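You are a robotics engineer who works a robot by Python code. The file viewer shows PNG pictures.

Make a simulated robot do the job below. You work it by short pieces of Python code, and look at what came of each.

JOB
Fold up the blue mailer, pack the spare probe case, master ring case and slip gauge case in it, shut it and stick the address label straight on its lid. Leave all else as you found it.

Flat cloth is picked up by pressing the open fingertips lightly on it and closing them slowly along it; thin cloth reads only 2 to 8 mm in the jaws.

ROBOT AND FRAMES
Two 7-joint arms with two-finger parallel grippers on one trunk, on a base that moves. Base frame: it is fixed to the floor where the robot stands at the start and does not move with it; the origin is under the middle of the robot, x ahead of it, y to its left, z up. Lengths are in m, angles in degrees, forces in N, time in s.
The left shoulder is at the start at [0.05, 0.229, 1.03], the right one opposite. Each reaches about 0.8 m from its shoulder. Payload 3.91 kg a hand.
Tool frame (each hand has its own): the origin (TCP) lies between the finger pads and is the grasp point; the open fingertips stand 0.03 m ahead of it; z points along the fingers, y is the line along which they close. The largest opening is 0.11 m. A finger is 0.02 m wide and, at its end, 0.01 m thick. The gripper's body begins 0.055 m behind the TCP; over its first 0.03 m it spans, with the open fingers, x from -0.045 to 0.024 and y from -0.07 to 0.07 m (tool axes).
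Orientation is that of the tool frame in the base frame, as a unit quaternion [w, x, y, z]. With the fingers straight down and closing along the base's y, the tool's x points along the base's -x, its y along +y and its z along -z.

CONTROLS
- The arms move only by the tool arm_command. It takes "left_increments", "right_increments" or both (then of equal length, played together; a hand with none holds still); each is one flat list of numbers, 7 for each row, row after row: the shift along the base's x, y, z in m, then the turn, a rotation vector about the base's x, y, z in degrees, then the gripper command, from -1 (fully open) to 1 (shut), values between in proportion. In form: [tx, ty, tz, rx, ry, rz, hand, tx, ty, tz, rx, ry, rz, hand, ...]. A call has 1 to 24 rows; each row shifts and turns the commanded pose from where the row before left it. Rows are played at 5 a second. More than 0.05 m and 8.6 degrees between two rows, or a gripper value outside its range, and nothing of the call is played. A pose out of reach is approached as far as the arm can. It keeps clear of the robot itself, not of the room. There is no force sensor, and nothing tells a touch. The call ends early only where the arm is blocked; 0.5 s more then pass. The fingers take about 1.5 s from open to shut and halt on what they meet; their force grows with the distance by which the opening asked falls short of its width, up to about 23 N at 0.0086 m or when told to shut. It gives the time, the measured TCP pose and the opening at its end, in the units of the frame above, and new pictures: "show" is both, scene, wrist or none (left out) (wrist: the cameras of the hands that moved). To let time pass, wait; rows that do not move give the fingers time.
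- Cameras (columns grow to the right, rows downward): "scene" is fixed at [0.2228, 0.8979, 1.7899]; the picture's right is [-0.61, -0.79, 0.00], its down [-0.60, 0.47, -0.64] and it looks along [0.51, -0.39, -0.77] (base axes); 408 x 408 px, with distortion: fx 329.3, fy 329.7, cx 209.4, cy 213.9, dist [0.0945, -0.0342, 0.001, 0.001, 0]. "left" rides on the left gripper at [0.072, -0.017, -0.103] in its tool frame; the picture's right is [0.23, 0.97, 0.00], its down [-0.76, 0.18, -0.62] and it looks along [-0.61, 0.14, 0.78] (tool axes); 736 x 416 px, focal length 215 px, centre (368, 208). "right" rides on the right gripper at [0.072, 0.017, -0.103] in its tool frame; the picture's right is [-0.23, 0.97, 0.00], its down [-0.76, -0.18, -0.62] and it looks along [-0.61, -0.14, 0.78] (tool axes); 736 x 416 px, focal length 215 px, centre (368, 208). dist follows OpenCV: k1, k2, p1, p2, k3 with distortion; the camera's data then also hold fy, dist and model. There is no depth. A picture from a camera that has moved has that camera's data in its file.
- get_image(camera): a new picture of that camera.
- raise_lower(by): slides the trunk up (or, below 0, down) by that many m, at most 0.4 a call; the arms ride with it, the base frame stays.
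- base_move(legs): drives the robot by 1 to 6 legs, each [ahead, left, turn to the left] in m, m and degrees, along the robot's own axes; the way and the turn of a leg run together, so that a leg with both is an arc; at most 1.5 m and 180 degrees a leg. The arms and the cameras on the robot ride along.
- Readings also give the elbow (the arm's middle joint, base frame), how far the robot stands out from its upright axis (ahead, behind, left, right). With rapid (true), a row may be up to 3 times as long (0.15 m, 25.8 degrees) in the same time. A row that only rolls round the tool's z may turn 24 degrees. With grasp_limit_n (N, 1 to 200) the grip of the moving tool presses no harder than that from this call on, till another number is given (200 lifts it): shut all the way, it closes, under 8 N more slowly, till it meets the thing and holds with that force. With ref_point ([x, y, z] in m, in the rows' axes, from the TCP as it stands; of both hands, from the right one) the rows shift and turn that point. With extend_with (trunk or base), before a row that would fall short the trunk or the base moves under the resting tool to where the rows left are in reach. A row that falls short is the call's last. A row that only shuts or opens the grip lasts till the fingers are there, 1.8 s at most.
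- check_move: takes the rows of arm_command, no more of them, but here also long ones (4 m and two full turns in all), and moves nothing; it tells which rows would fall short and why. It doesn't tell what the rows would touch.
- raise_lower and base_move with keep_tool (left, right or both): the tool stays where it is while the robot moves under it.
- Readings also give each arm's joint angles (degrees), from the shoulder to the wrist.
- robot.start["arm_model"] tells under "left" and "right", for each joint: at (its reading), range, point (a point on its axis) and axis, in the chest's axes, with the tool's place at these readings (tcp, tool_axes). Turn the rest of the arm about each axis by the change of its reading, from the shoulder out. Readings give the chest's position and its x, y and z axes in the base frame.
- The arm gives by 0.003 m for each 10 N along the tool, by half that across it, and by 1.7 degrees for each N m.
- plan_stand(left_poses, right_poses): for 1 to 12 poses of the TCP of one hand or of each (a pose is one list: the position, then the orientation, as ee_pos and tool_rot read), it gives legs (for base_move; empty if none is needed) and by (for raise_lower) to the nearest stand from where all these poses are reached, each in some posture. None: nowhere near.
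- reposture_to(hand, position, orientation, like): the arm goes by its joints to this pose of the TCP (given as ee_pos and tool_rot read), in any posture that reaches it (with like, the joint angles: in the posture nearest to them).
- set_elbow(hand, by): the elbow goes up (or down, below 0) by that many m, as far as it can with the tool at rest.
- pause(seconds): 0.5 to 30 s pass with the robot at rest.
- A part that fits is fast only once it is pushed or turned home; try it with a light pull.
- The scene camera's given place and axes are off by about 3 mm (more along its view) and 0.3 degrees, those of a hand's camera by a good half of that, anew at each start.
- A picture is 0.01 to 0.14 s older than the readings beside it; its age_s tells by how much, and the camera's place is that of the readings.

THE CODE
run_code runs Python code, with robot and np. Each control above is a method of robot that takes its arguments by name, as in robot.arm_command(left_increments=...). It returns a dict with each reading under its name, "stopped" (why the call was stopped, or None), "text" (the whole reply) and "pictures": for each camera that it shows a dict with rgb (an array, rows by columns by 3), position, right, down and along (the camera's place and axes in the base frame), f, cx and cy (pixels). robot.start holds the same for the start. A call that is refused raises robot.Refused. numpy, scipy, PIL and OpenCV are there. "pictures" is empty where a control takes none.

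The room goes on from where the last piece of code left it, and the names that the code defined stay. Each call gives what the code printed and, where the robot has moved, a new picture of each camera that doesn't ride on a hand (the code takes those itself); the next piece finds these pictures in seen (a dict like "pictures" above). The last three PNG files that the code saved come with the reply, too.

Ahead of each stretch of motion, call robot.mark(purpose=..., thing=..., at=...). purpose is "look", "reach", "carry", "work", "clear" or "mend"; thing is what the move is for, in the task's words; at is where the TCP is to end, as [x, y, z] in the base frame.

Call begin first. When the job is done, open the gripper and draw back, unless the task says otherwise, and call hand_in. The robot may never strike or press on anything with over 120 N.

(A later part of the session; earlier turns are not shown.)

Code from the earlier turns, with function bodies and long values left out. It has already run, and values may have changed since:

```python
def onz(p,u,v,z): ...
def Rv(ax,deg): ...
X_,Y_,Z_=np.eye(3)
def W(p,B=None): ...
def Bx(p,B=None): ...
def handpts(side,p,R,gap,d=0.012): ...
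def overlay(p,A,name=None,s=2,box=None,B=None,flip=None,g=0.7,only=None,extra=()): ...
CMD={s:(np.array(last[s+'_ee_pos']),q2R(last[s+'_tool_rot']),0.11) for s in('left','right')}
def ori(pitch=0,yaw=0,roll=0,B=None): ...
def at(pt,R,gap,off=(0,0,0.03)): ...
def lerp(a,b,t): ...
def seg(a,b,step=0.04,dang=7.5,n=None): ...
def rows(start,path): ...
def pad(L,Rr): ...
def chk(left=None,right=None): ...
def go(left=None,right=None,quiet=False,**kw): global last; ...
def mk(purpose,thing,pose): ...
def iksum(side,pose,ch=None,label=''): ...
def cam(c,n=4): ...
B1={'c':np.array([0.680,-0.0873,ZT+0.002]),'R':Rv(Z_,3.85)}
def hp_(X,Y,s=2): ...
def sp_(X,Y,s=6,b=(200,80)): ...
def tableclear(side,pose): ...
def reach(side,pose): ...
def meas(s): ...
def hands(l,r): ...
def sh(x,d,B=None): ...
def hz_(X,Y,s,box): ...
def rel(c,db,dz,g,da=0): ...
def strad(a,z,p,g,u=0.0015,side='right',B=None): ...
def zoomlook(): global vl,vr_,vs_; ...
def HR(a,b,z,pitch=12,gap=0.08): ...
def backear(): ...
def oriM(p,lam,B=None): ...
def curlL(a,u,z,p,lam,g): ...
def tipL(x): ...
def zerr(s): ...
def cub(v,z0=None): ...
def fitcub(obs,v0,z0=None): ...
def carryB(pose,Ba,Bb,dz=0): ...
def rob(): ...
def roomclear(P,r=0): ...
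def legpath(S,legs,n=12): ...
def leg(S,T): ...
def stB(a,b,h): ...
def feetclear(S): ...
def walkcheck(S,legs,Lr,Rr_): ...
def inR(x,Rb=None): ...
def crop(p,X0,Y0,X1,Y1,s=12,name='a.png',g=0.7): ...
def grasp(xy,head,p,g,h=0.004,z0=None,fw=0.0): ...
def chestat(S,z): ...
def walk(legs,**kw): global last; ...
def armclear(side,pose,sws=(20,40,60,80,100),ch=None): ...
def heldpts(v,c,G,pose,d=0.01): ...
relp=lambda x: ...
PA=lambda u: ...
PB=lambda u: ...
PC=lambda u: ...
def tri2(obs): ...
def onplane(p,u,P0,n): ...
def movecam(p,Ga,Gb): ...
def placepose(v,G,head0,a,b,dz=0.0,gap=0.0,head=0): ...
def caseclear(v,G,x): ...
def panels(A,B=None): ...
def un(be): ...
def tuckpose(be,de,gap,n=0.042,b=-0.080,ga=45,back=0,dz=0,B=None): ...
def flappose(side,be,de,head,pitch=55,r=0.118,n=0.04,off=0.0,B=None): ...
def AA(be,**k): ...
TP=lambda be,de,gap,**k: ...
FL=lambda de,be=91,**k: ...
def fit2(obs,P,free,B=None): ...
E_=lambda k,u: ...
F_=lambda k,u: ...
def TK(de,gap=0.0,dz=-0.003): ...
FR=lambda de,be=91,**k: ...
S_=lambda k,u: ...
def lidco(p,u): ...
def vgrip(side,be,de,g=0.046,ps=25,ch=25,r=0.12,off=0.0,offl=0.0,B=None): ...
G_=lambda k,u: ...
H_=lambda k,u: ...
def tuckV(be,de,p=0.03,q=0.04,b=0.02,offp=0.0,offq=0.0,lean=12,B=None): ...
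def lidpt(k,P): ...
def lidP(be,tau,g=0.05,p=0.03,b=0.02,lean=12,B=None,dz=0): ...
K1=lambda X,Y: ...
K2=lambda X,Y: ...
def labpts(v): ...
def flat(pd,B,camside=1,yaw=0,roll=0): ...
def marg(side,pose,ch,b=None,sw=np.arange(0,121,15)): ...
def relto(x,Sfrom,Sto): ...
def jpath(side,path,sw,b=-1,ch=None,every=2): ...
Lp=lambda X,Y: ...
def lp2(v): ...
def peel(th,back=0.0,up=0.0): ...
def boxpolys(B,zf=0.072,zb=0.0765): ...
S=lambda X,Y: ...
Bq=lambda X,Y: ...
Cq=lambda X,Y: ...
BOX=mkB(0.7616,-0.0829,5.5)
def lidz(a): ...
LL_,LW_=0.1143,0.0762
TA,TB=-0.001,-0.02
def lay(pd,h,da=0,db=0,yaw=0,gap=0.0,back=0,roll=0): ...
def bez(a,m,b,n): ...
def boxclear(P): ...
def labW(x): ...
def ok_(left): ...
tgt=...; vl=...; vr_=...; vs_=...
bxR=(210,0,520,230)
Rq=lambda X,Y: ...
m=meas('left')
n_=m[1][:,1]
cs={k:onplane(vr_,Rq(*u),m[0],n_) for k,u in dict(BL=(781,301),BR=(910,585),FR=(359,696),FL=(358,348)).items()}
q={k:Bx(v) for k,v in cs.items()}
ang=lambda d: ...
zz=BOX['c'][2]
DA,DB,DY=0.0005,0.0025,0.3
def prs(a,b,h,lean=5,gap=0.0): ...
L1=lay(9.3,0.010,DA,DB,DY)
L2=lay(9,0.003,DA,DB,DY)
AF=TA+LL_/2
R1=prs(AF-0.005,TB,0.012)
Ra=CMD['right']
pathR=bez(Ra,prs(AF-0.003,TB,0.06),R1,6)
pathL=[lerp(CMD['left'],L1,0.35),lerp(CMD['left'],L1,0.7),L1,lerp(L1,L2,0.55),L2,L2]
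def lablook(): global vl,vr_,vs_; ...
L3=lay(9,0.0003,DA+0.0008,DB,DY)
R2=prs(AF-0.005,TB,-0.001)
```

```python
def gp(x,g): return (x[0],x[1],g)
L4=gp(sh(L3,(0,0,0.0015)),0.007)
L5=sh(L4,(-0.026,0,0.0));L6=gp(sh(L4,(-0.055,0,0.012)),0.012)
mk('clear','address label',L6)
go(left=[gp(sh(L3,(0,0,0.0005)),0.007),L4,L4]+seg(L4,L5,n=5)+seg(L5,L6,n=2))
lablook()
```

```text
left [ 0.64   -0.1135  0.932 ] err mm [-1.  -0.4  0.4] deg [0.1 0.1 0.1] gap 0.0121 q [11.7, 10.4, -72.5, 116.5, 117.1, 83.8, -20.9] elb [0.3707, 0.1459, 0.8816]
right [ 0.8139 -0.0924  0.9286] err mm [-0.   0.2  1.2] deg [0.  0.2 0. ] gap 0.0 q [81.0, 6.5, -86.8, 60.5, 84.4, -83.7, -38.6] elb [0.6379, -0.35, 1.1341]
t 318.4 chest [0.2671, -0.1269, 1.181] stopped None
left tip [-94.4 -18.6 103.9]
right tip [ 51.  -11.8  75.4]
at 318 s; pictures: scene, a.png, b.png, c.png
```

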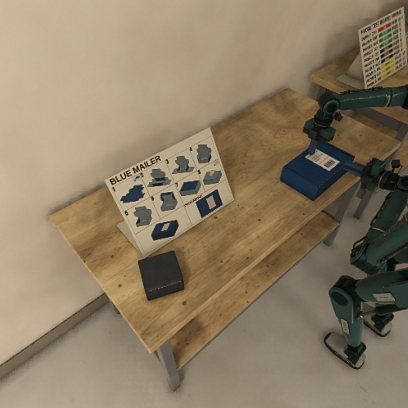

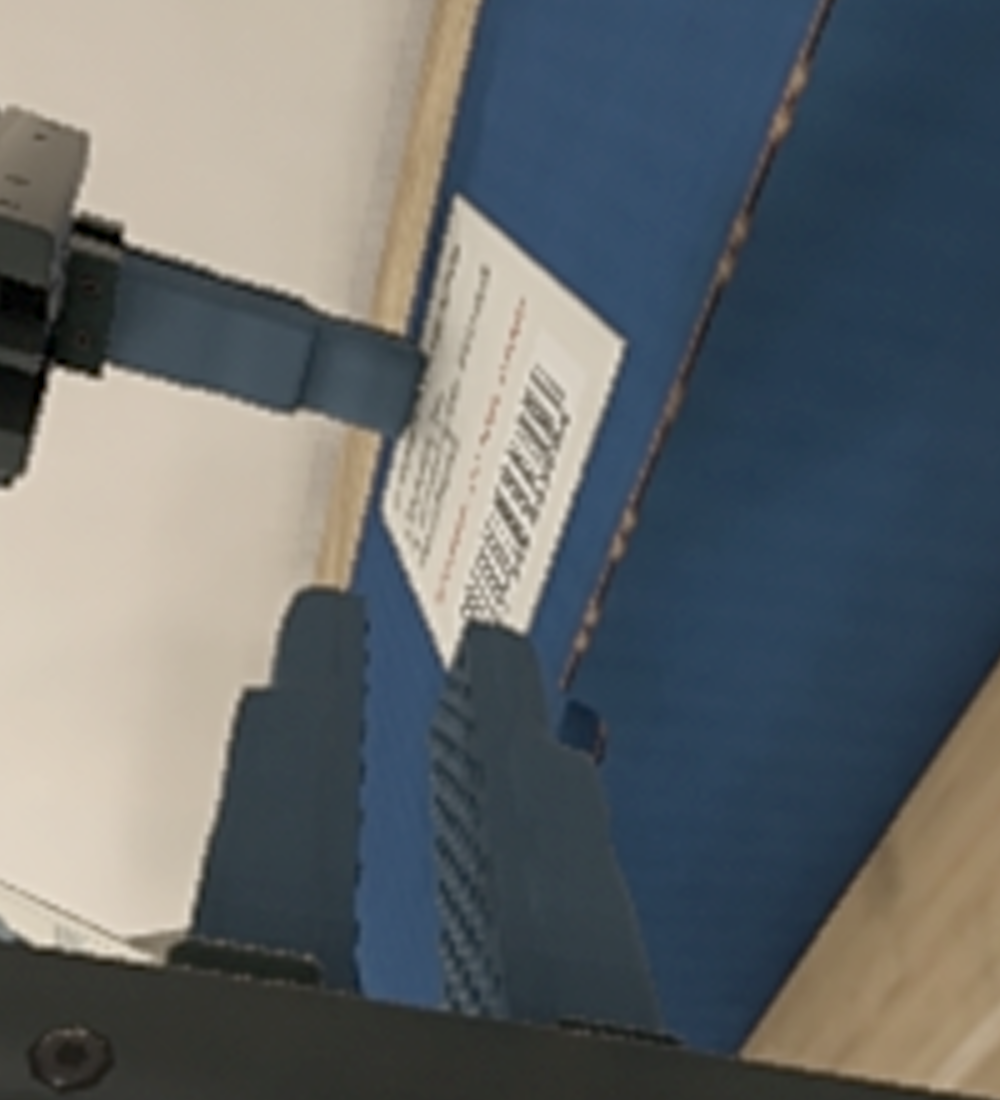

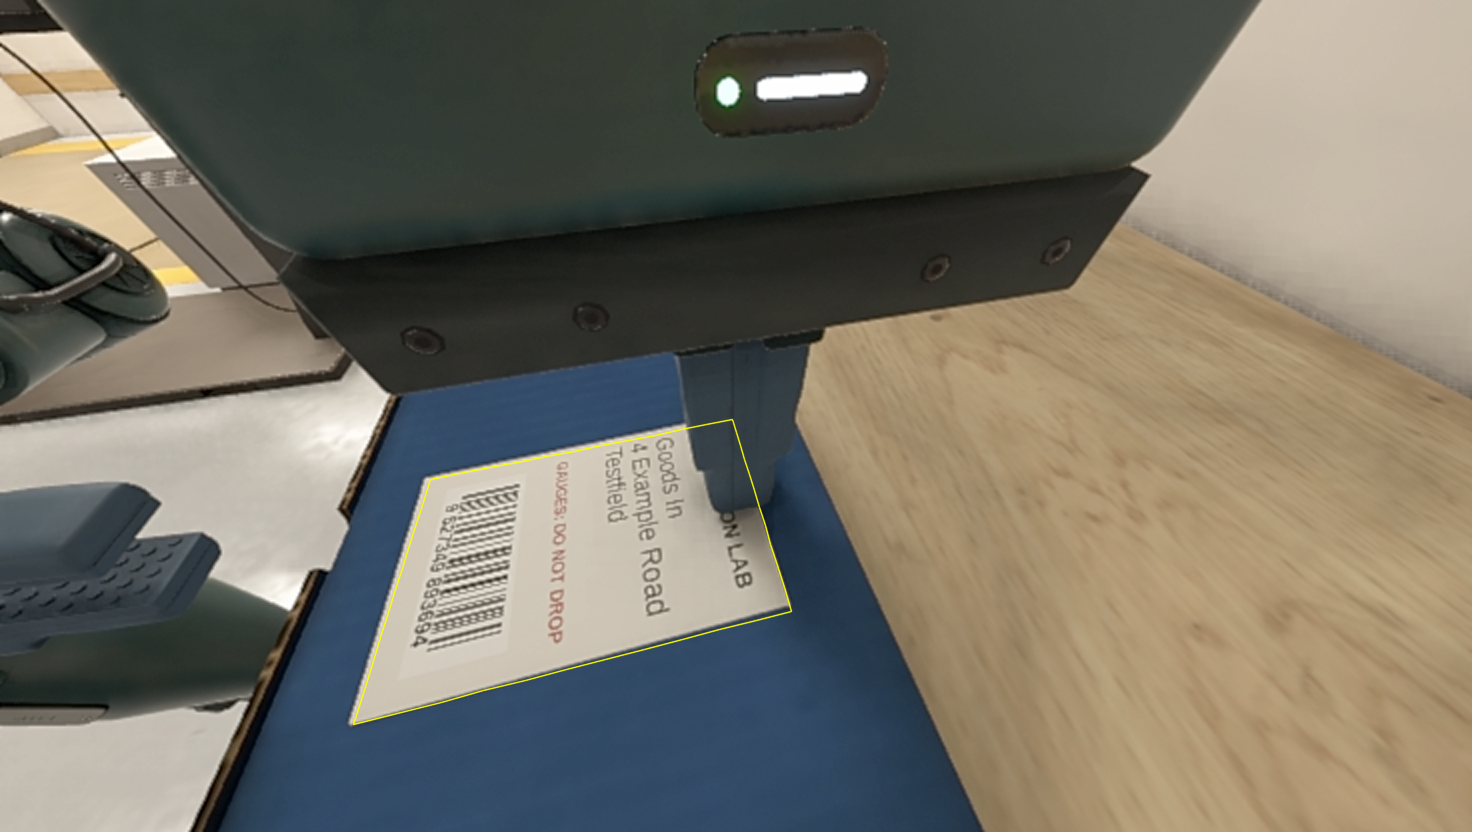

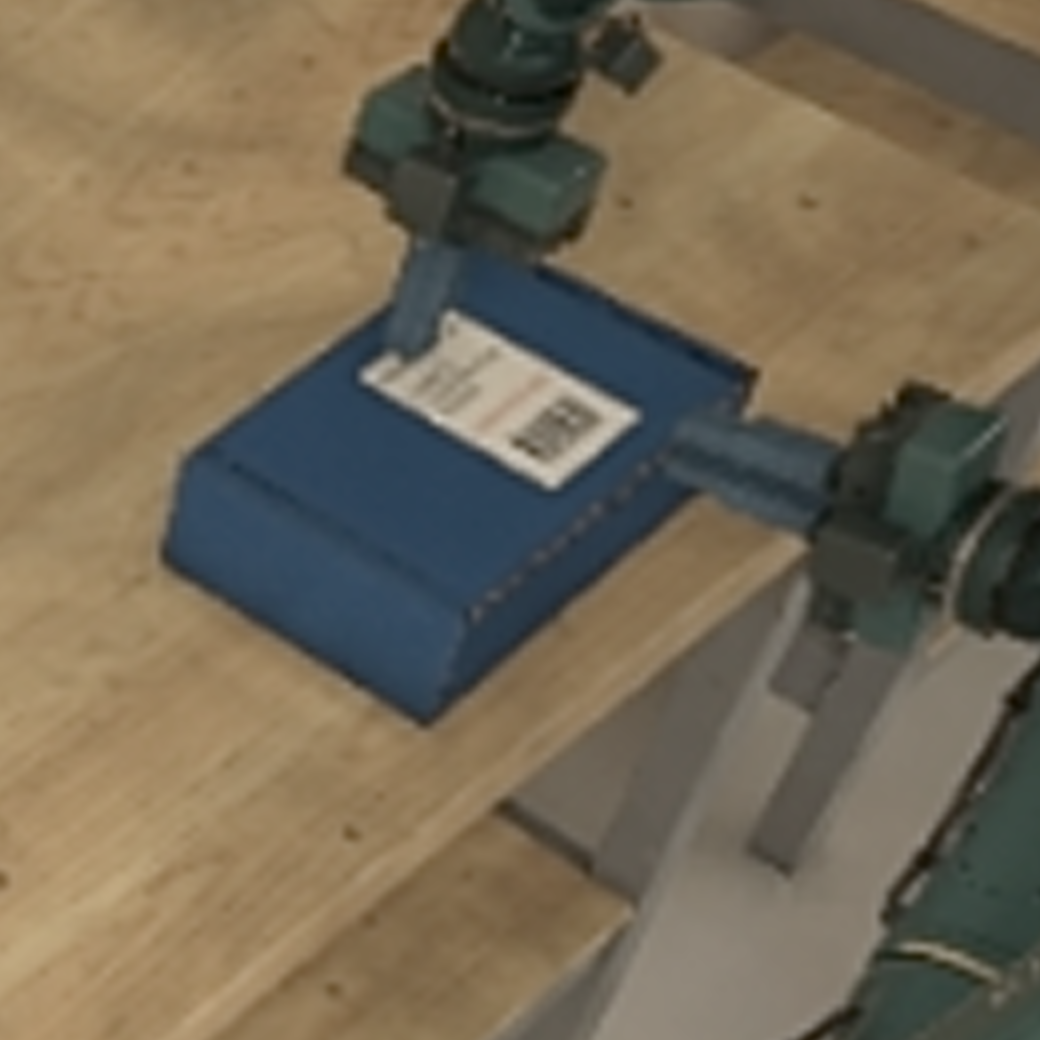

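```python
def prs2(b,h,gap,a=None,sl=1.4,lean=2):
    a=TA-0.0012 if a is None else a
    R=BOX['R']@Rv(Y_,-sl)@BOX['R'].T@ori(lean,90,0)
    return at(W([a,b,lidz(a)+h]),R,gap,(0,0,0.03))
x=prs2(TB,0,0.088);print([(Bx(x[0]+x[1]@[0,y,0.03])*1000).round(1).tolist() for y in(-0.049,0.049)])
La=CMD['left'];LE=(np.array([0.615,0.02,0.985]),flat(12,BOX,-1,-12),0.11)
pathL=bez(La,gp(sh(La,(-0.03,0.03,0.035)),0.05),LE,6)
PC=prs2(TB,-0.0035,0)
pathR=[prs(AF-0.008,TB,0.008),prs2(TB,0.011,0,a=0.025,lean=3.5,sl=0.7),prs2(TB,0.008,0,a=0.002),prs2(TB,0.003,0),prs2(TB,-0.001,0),PC,PC,PC]
(LL,RR),n=pad(pathL,pathR);print([round(hands(l,r)[0],3) for l,r in zip(LL,RR)],[round(boxclear(handpts('left',*l)),3) for l in LL]);chk(left=pathL,right=pathR)
```

```text
[[46.8, -20.0, 74.7], [-51.2, -20.0, 72.3]]
[np.float64(0.092), np.float64(0.069), np.float64(0.049), np.float64(0.058), np.float64(0.077), np.float64(0.096), np.float64(0.096), np.float64(0.096)] [np.float64(0.027), np.float64(0.035), np.float64(0.039), np.float64(0.041), np.float64(0.041), np.float64(0.038), np.float64(0.038), np.float64(0.038)]
left hand would fall short: row 6 (row 6: joint 4 at its end (1 is at the shoulder); short by 0.024 m and 3.0 degrees; the last pose is in reach with the trunk moved by 0.05 m; with extend_with the robot looks for a place from which the rows are in reach)
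at 318 s; pictures: scene
```

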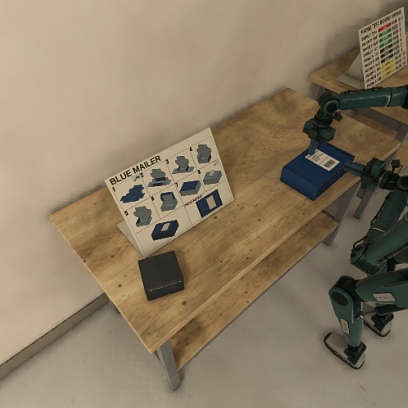

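```python
LE=(np.array([0.645,0.13,0.955]),flat(3,BOX,-1,2),0.11)
pathL=bez(La,gp(sh(La,(-0.022,0.10,0.018)),0.03),LE,8)
(LL,RR),n=pad(pathL,pathR);hh=[round(hands(l,r)[0],3) for l,r in zip(LL,RR)];bc=[round(boxclear(handpts('left',*l)),3) for l in LL]
print(hh,bc,[round(tableclear('left',l),3) for l in LL]);iksum('left',LE)
t=robot.check_move(left_increments=rows(CMD['left'],LL),right_increments=rows(CMD['right'],RR))['text'];print(t)
if t.startswith('every') and min(hh)>0.035 and min(bc)>0.018:
    mk('work','address label',PC)
    go(left=pathL,right=pathR)
    lablook()
```

```text
[np.float64(0.093), np.float64(0.075), np.float64(0.067), np.float64(0.084), np.float64(0.105), np.float64(0.132), np.float64(0.151), np.float64(0.167)] [np.float64(0.021), np.float64(0.023), np.float64(0.023), np.float64(0.02), np.float64(0.015), np.float64(0.019), np.float64(0.052), np.float64(0.086)] [np.float64(0.066), np.float64(0.068), np.float64(0.07), np.float64(0.073), np.float64(0.075), np.float64(0.076), np.float64(0.072), np.float64(0.064)]
 | q6+1 sw -20..110(13) best 50 [-17, 45, -30, 136, 123, 54, -7] | q6-1 sw -20..110(11) best 30 [-26, 29, -16, 136, -53, -38, 158] 
every row is in reach
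at 318 s; pictures: scene
```

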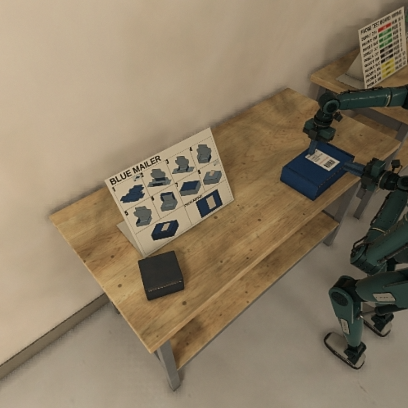

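```python
pathL=[gp(x,g) for x,g in zip(pathL,[0.012,0.012,0.012,0.012,0.02,0.05,0.085,0.11])]
(LL,RR),n=pad(pathL,pathR);hh=[round(hands(l,r)[0],3) for l,r in zip(LL,RR)];bc=[round(boxclear(handpts('left',*l)),3) for l in LL]
print(min(hh),min(bc))
if min(hh)>0.035 and min(bc)>0.018:
    mk('work','address label',PC)
    go(left=pathL,right=pathR)
    lablook()
```

```text
0.072 0.023
left [0.6437 0.1295 0.9566] err mm [-1.3 -0.5  1.6] deg [ 0.2 -0.2  0. ] gap 0.106 q [5.6, 60.4, -57.5, 136.4, 124.3, 71.3, 5.7] elb [0.3141, 0.3641, 1.0178]
right [ 0.7614 -0.1043  0.9259] err mm [ 0.7 -0.2  2.7] deg [ 0.1 -0.4 -0. ] gap 0.0 q [80.5, 13.3, -88.6, 80.0, 80.2, -84.9, -25.4] elb [0.6356, -0.3901, 1.1332]
t 320.5 chest [0.2671, -0.1278, 1.1822] stopped None
left tip [-67.1 223.8 131.8]
right tip [ -1.3 -20.2  72.6]
at 320 s; pictures: scene, a.png, b.png, c.png
```

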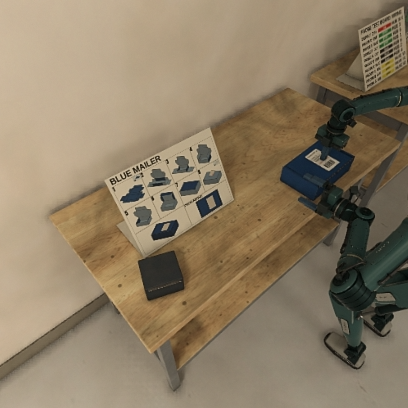

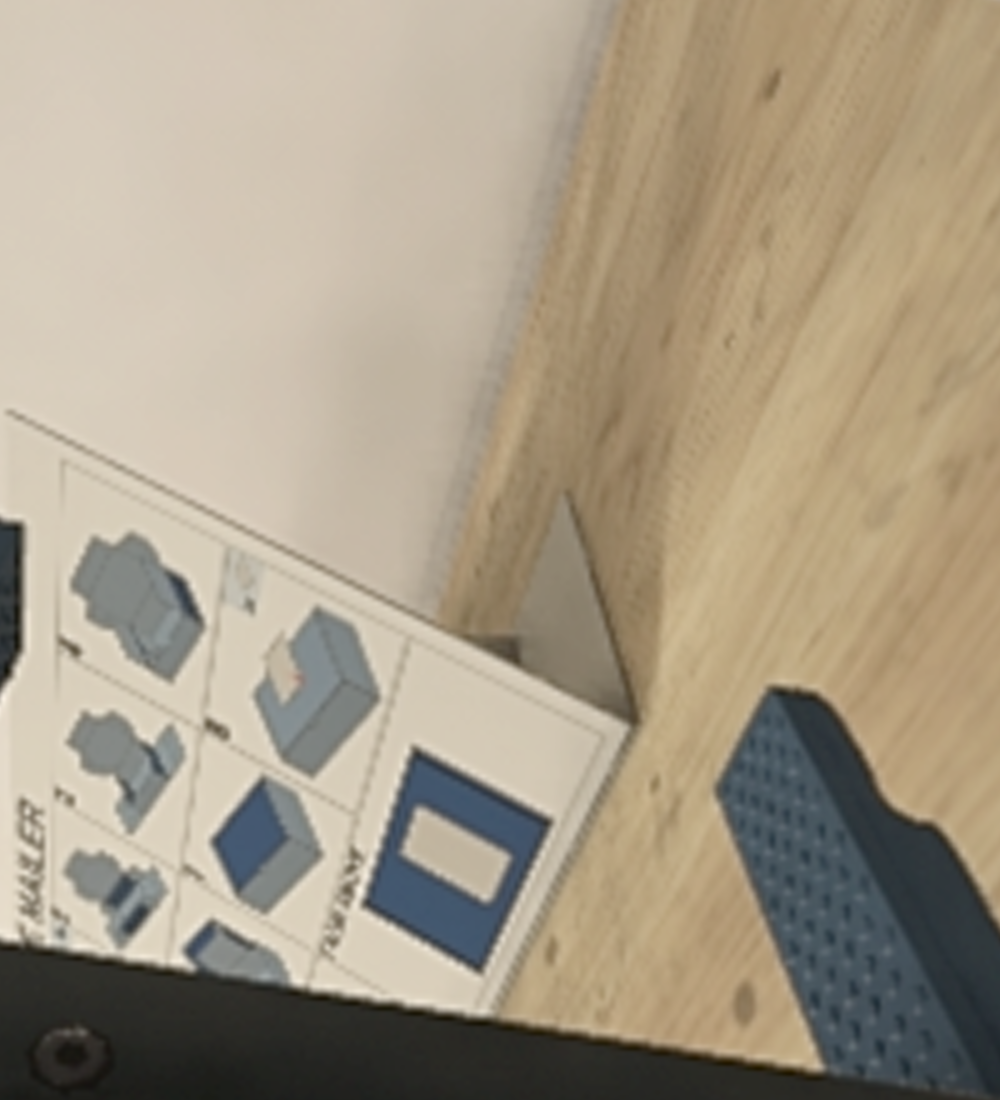

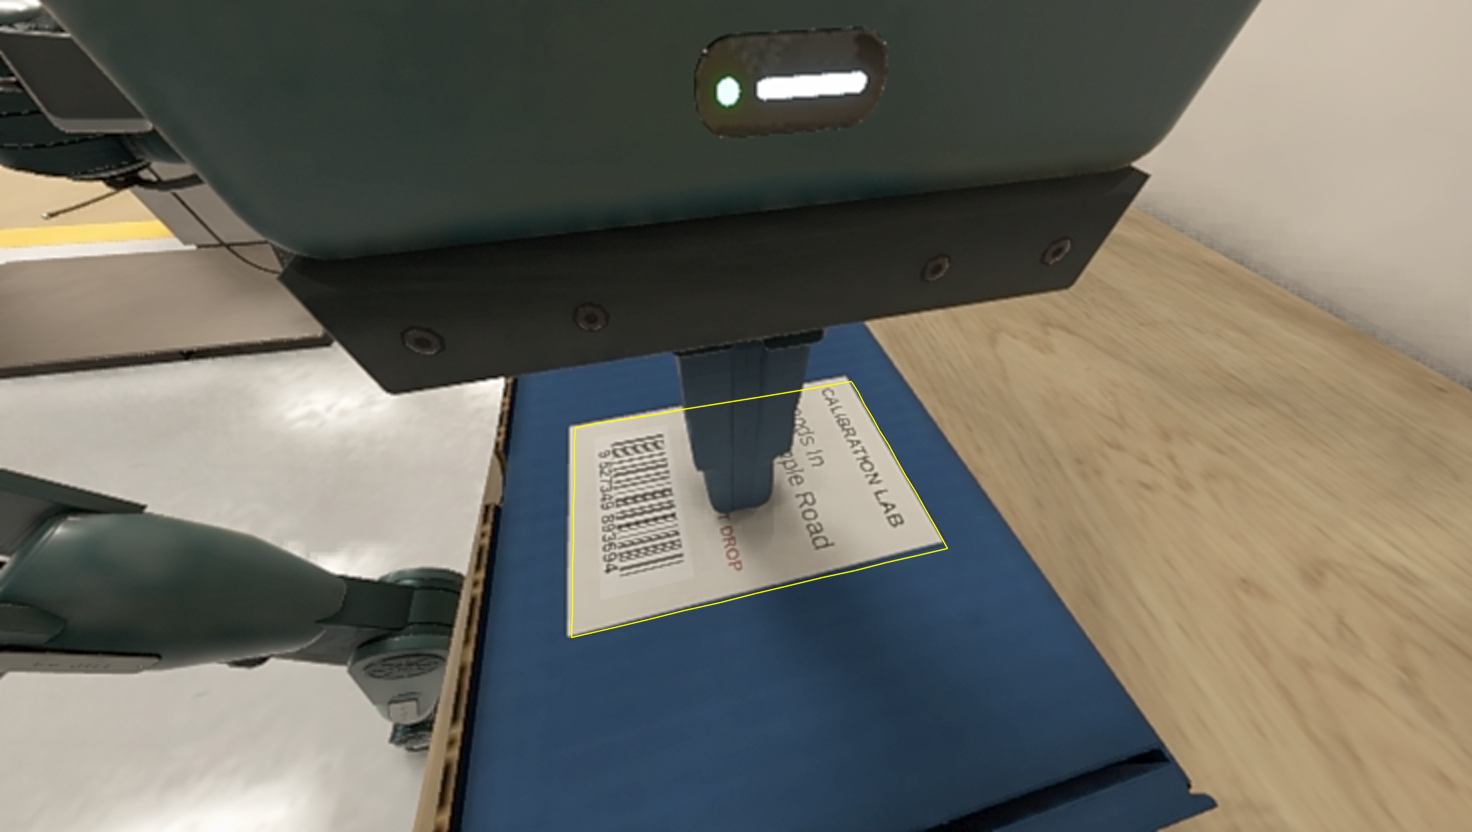

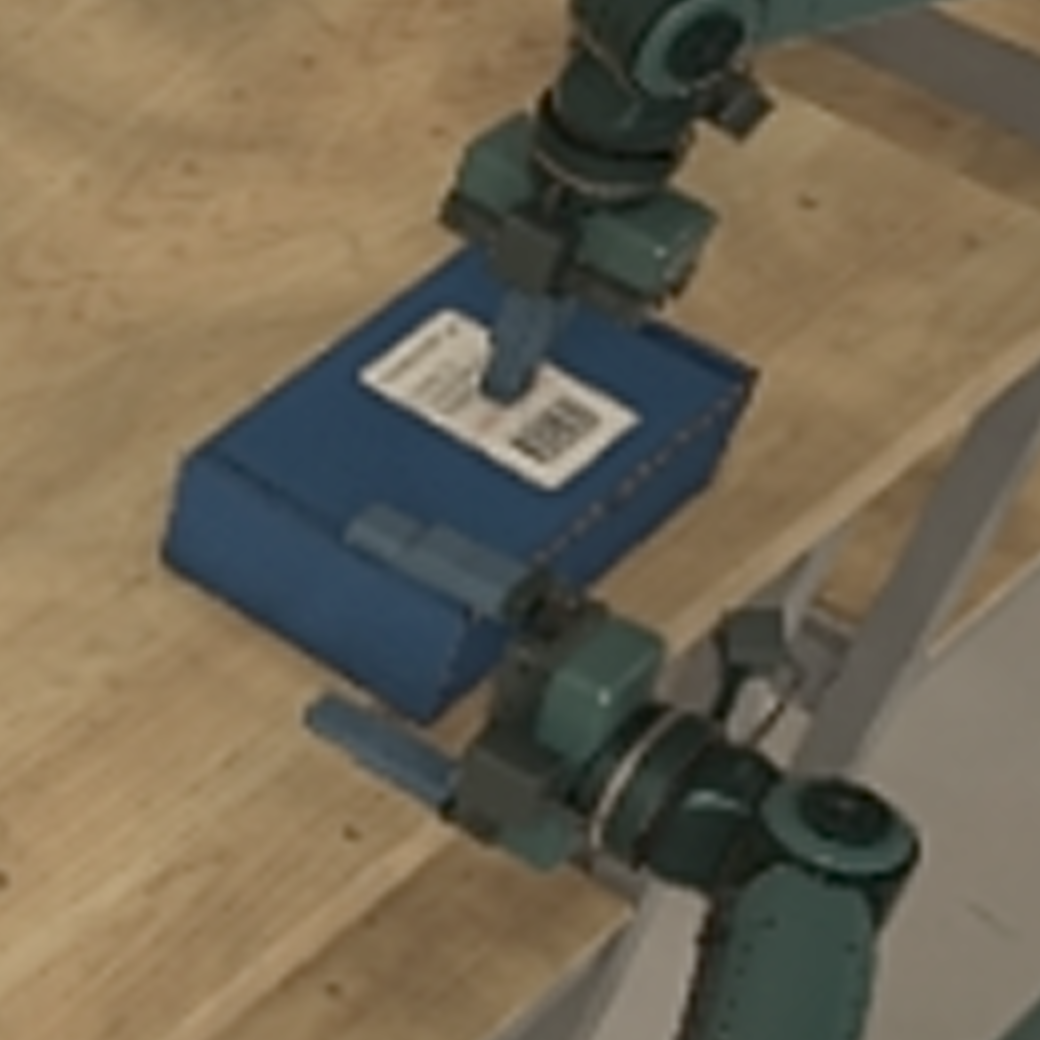

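```python
HD=-0.0042
wipe=lambda b,g0,g1,n=6:[prs2(b,HD,g0+(g1-g0)*(i+1)/n,sl=1.9) for i in range(n)]
w=wipe(TB,0,0.088)
mk('work','address label',w[-1])
go(right=[prs2(TB,HD,0,sl=1.9)]+w+[w[-1]])
lablook()
```

```text
left [0.6435 0.129  0.9563] err mm [-1.5 -1.   1.3] deg [ 0.3 -0.2  0.1] gap 0.1098 q [5.5, 60.2, -57.5, 136.4, 124.3, 71.5, 5.4] elb [0.316, 0.3671, 1.0146]
right [ 0.7612 -0.1062  0.9266] err mm [ 0.8 -2.   4.1] deg [-0.2  0.1 -0.4] gap 0.0868 q [80.6, 13.0, -88.6, 79.6, 80.2, -85.3, -25.2] elb [0.6356, -0.386, 1.1331]
t 323.3 chest [0.267, -0.1278, 1.1823] stopped None
left tip [-67.3 223.4 131.5]
right tip [ -1.7 -22.2  73.3]
at 323 s; pictures: scene, a.png, b.png, c.png
```

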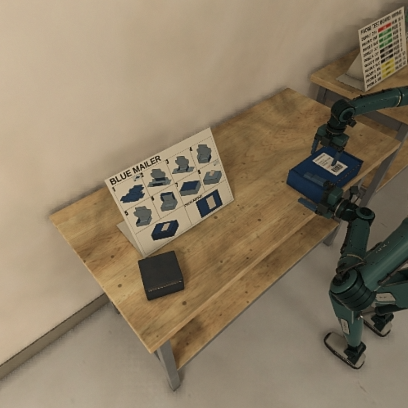

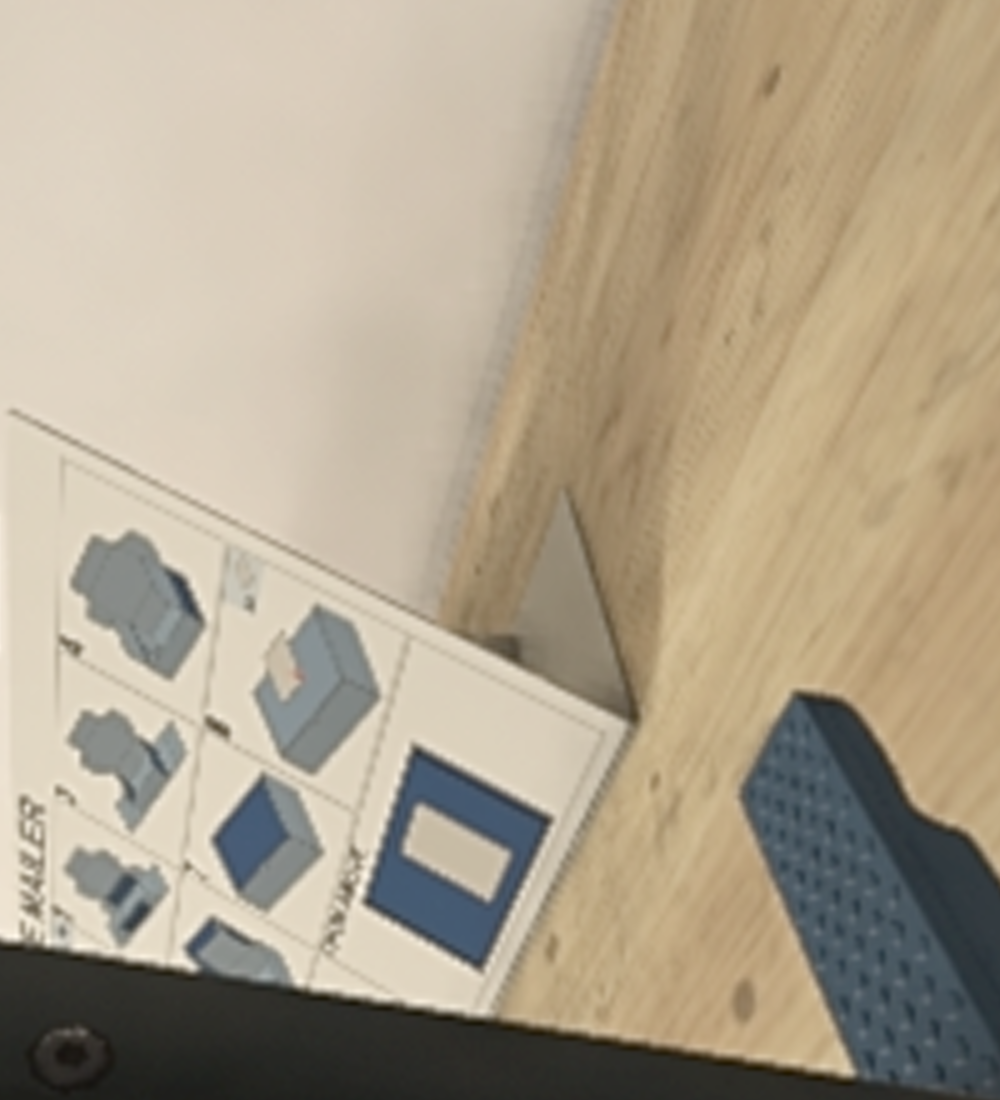

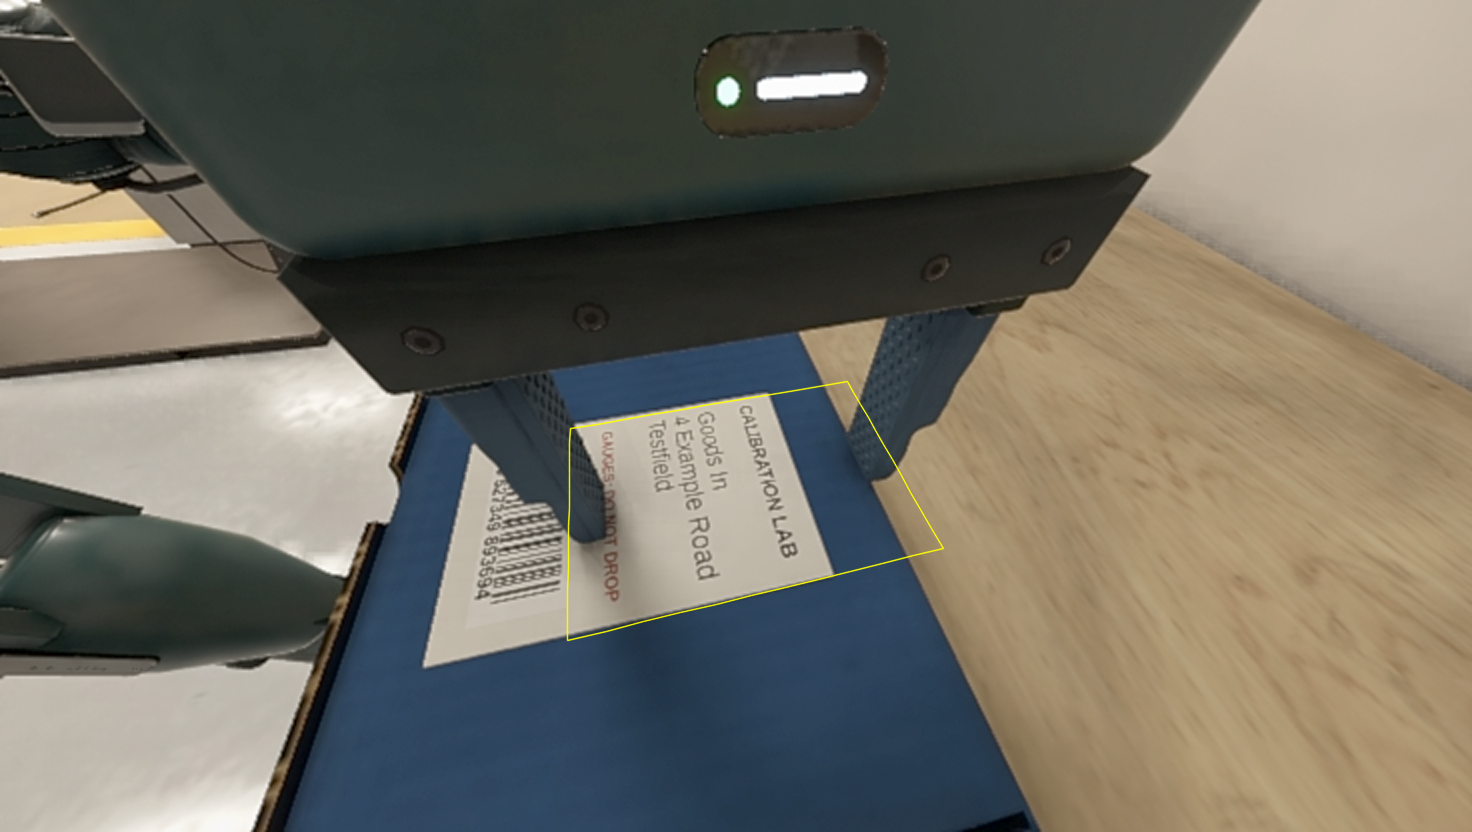

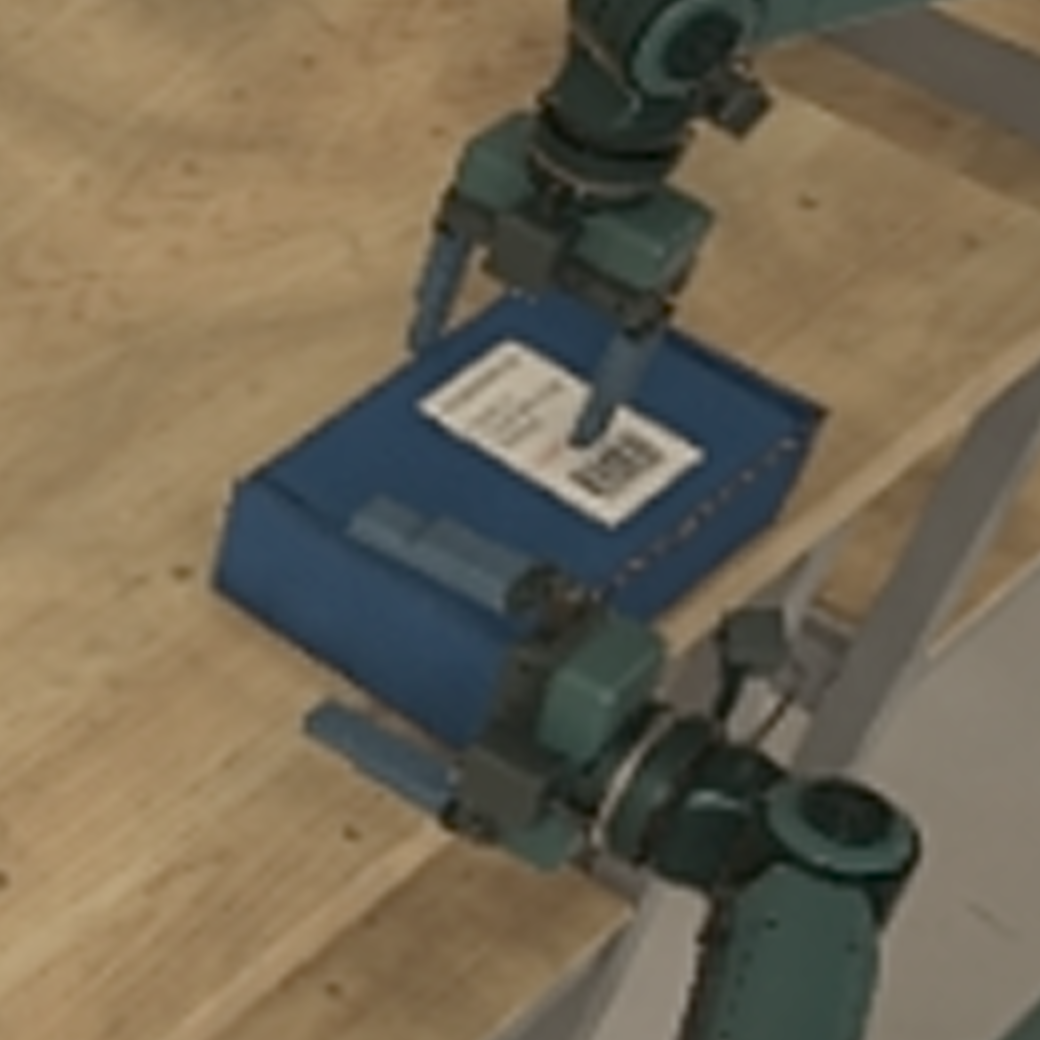

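```python
S=lambda X,Y:np.array(sp_(X,Y,8,(260,110)));H=lambda X,Y:np.array(hp_(X,Y))
o=[(vs_,'FRT',S(830,411)),(vs_,'BLB',S(213,585)),(vs_,'BLT',S(237,484)),(vs_,'FRB',S(775,522)),(vr_,'nL',H(390,464)),(vr_,'nR',H(367,523)),(vr_,['FLT','FRT'],H(251,830))]
Bn,Q=fit2(o,{},['x','y','w'])
print('front corners in B1',Bx(W([[-0.085,0.127,0],[-0.085,-0.127,0]],Bn),B1).round(3))
for k,u in dict(BL=(768,393),BR=(834,573),FR=(423,667),FL=(471,444)).items():
    z=0.0745 if k[0]=='B' else 0.0715
    print(k,(Bx(onz(vr_,*H(*u),Bn['c'][2]+z),Bn)*1000).round(1))
m=meas('right');print([(Bx(m[0]+m[1]@[0,y,0.03],Bn)*1000).round(1).tolist() for y in(-0.0534,-0.0434,0.0434,0.0534)])
```

```text
{'x': 0.727, 'y': -0.0861, 'w': 3.7523} shift [-34.8   0.2   0. ] res [0.5, 1.0, 0.3, 0.4, 1.0, 0.7, 0.0]
front corners in B1 [[-0.038  0.125  0.   ]
 [-0.038 -0.129  0.   ]]
BL [55.4 19.7 74.5]
BR [ 56.2 -56.3  74.5]
FR [-58.4 -57.9  71.5]
FL [-59.7  17.   71.5]
[[87.1, -20.1, 75.0], [77.1, -20.4, 74.7], [-9.6, -22.4, 72.0], [-19.6, -22.6, 71.7]]
at 323 s; pictures: none, as the robot has not moved
```

```python
Ra=CMD['right'];Rb_=sh(Ra,(0.045,0,0))
chk(right=seg(Ra,Rb_,n=6))
mk('mend','blue mailer',Rb_)
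go(right=seg(Ra,Rb_,n=6))
lablook()
```

```text
every row is in reach
left [0.6437 0.1295 0.9565] err mm [-1.3 -0.5  1.5] deg [ 0.3 -0.2  0.1] gap 0.1098 q [5.5, 60.2, -57.5, 136.4, 124.3, 71.5, 5.4] elb [0.316, 0.3671, 1.0146]
right [ 0.8038 -0.1007  0.9268] err mm [-1.4 -0.9  4.3] deg [-0.3  0.7 -0.3] gap 0.0881 q [80.8, 7.7, -87.5, 65.1, 81.1, -85.2, -34.6] elb [0.6376, -0.3549, 1.1306]
t 325.0 chest [0.2666, -0.1278, 1.1822] stopped None
left tip [-67.1 223.8 131.7]
right tip [ 40.9 -20.9  73.5]
at 325 s; pictures: scene, a.png, b.png, c.png
```

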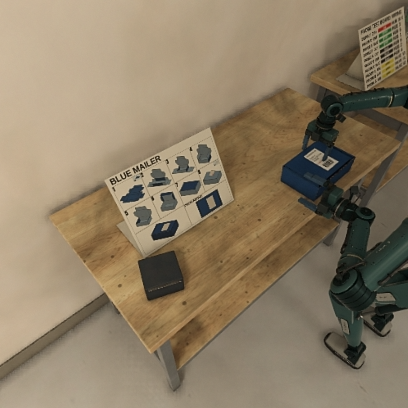

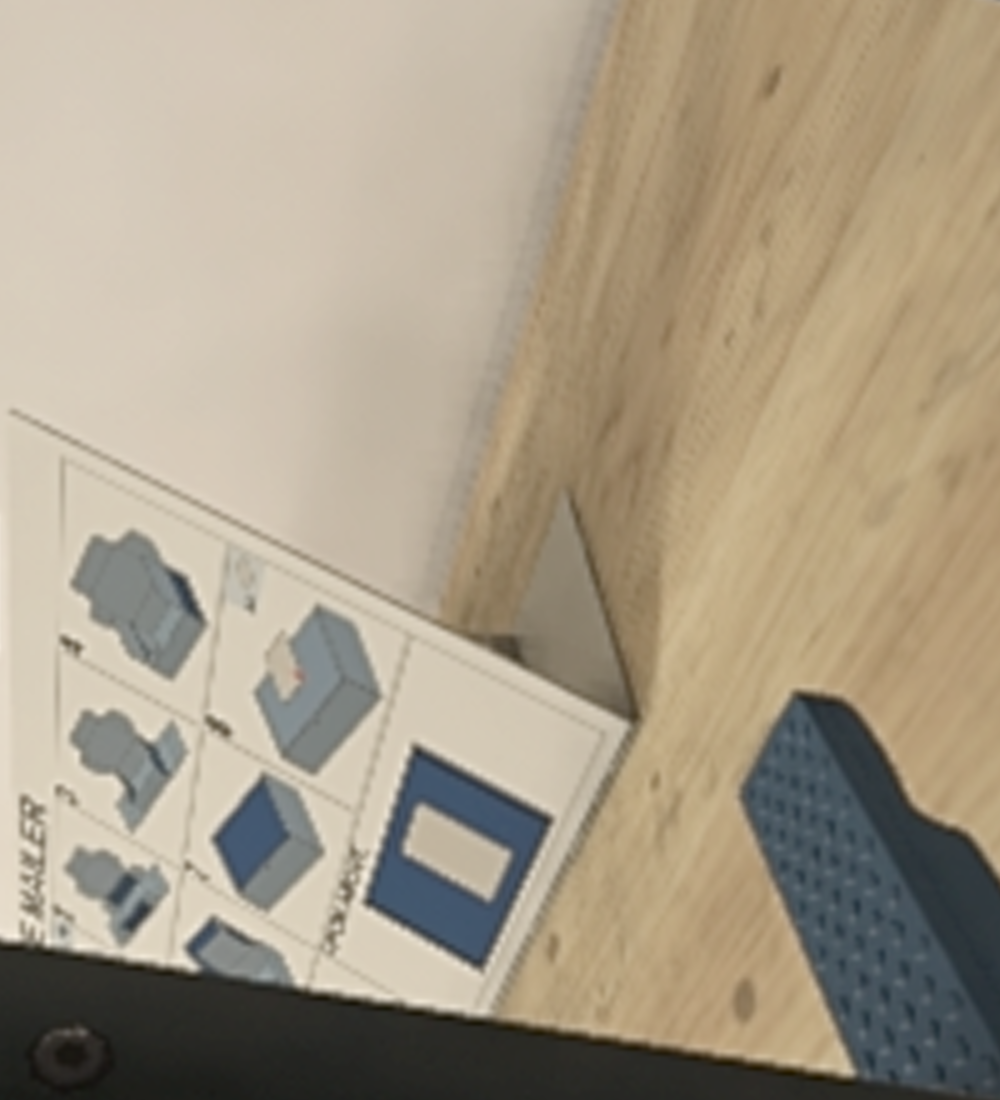

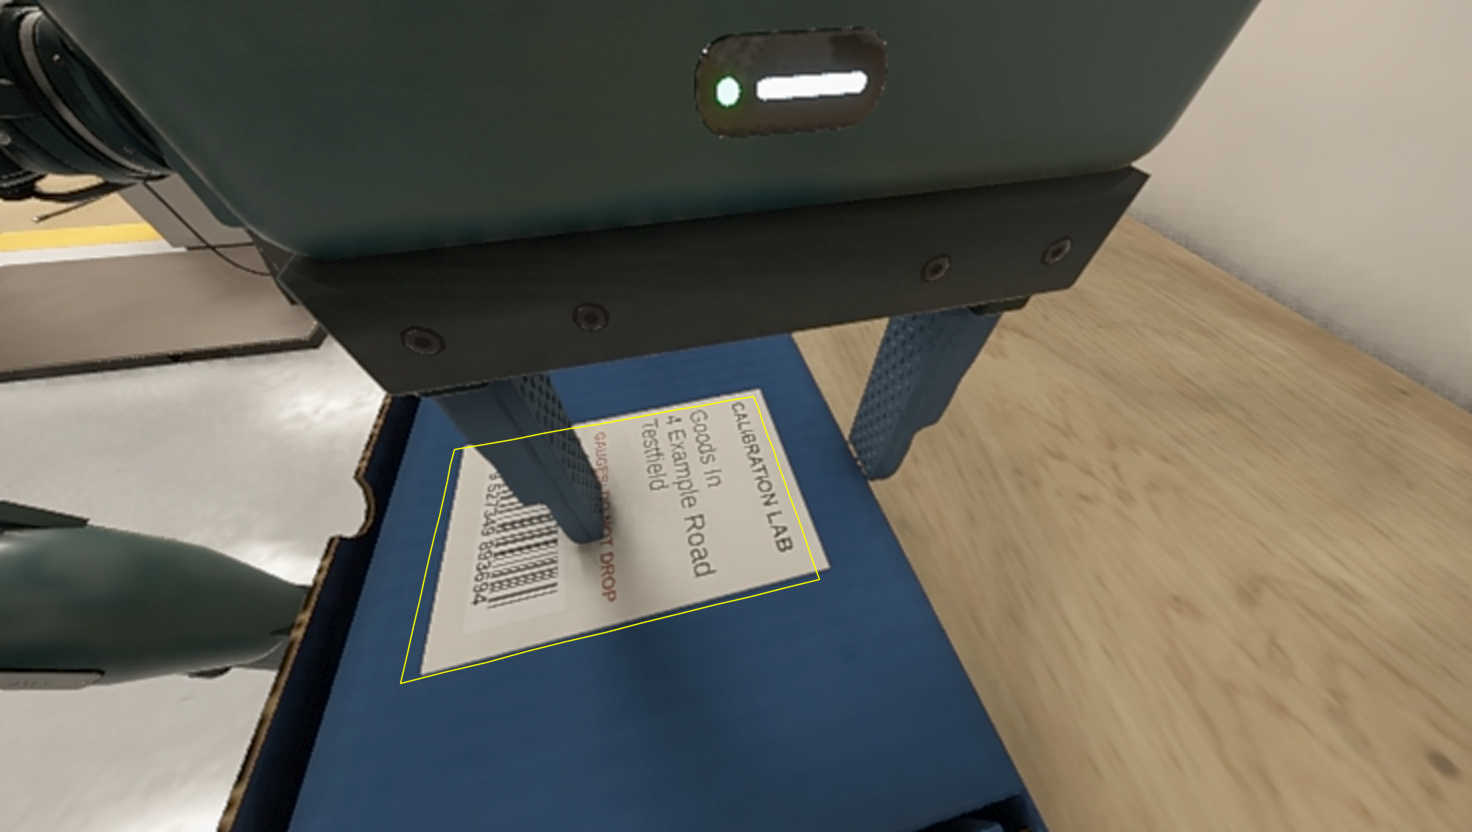

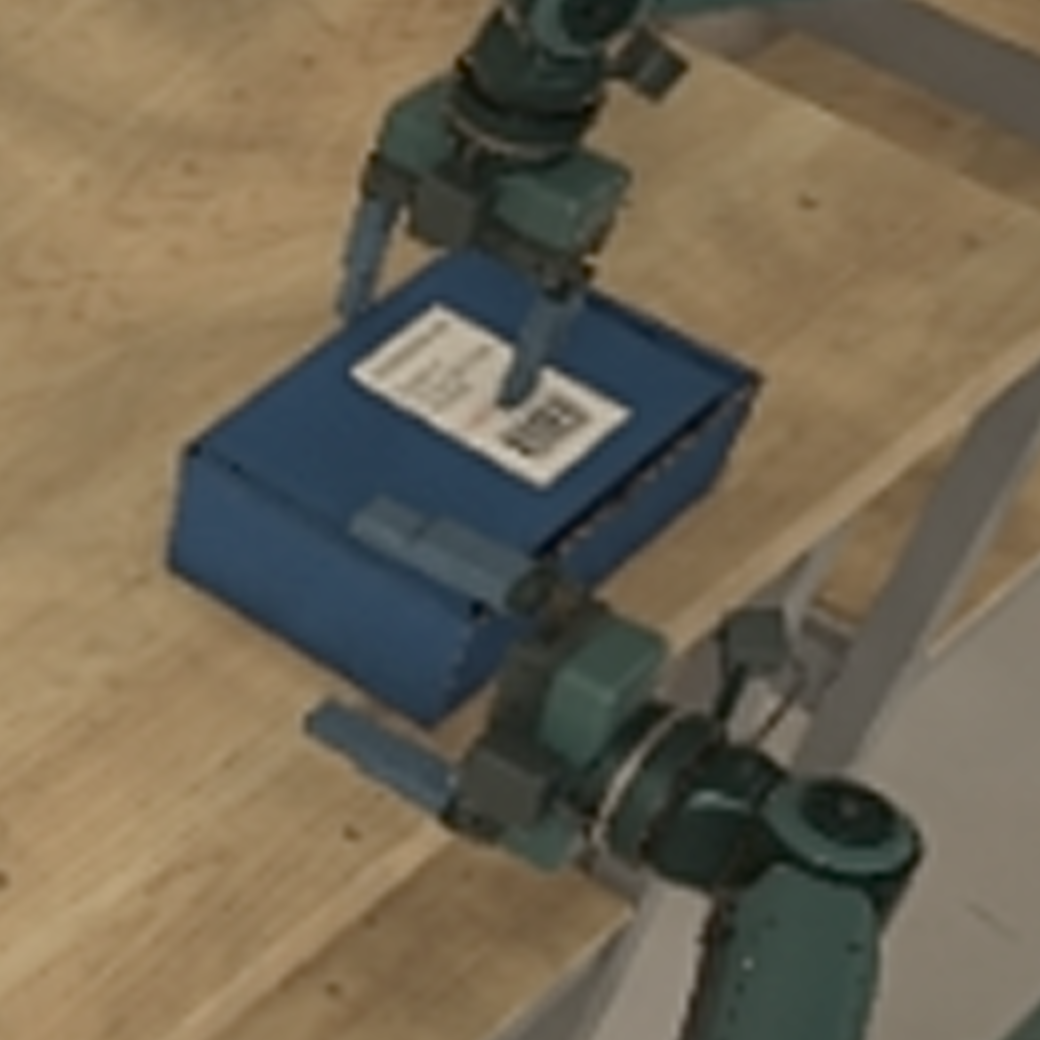

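```python
Ra=CMD['right'];Rb_=sh(Ra,(-0.0105,0,0))
mk('mend','lid of the blue mailer',Rb_)
go(right=seg(Ra,Rb_,n=3))
lablook()
```

```text
left [0.6441 0.1296 0.9562] err mm [-0.9 -0.4  1.2] deg [ 0.3 -0.2  0.1] gap 0.1098 q [5.5, 60.2, -57.5, 136.4, 124.3, 71.5, 5.4] elb [0.316, 0.3671, 1.0146]
right [ 0.7954 -0.1008  0.9282] err mm [0.6 0.  5.7] deg [-0.1  0.  -0.4] gap 0.0869 q [80.6, 9.1, -87.5, 68.7, 80.4, -85.1, -32.3] elb [0.6393, -0.3654, 1.1326]
t 325.8 chest [0.2671, -0.1277, 1.1823] stopped None
left tip [-66.6 223.9 131.4]
right tip [ 32.9 -20.1  74.9]
at 326 s; pictures: scene, a.png, b.png, c.png
```

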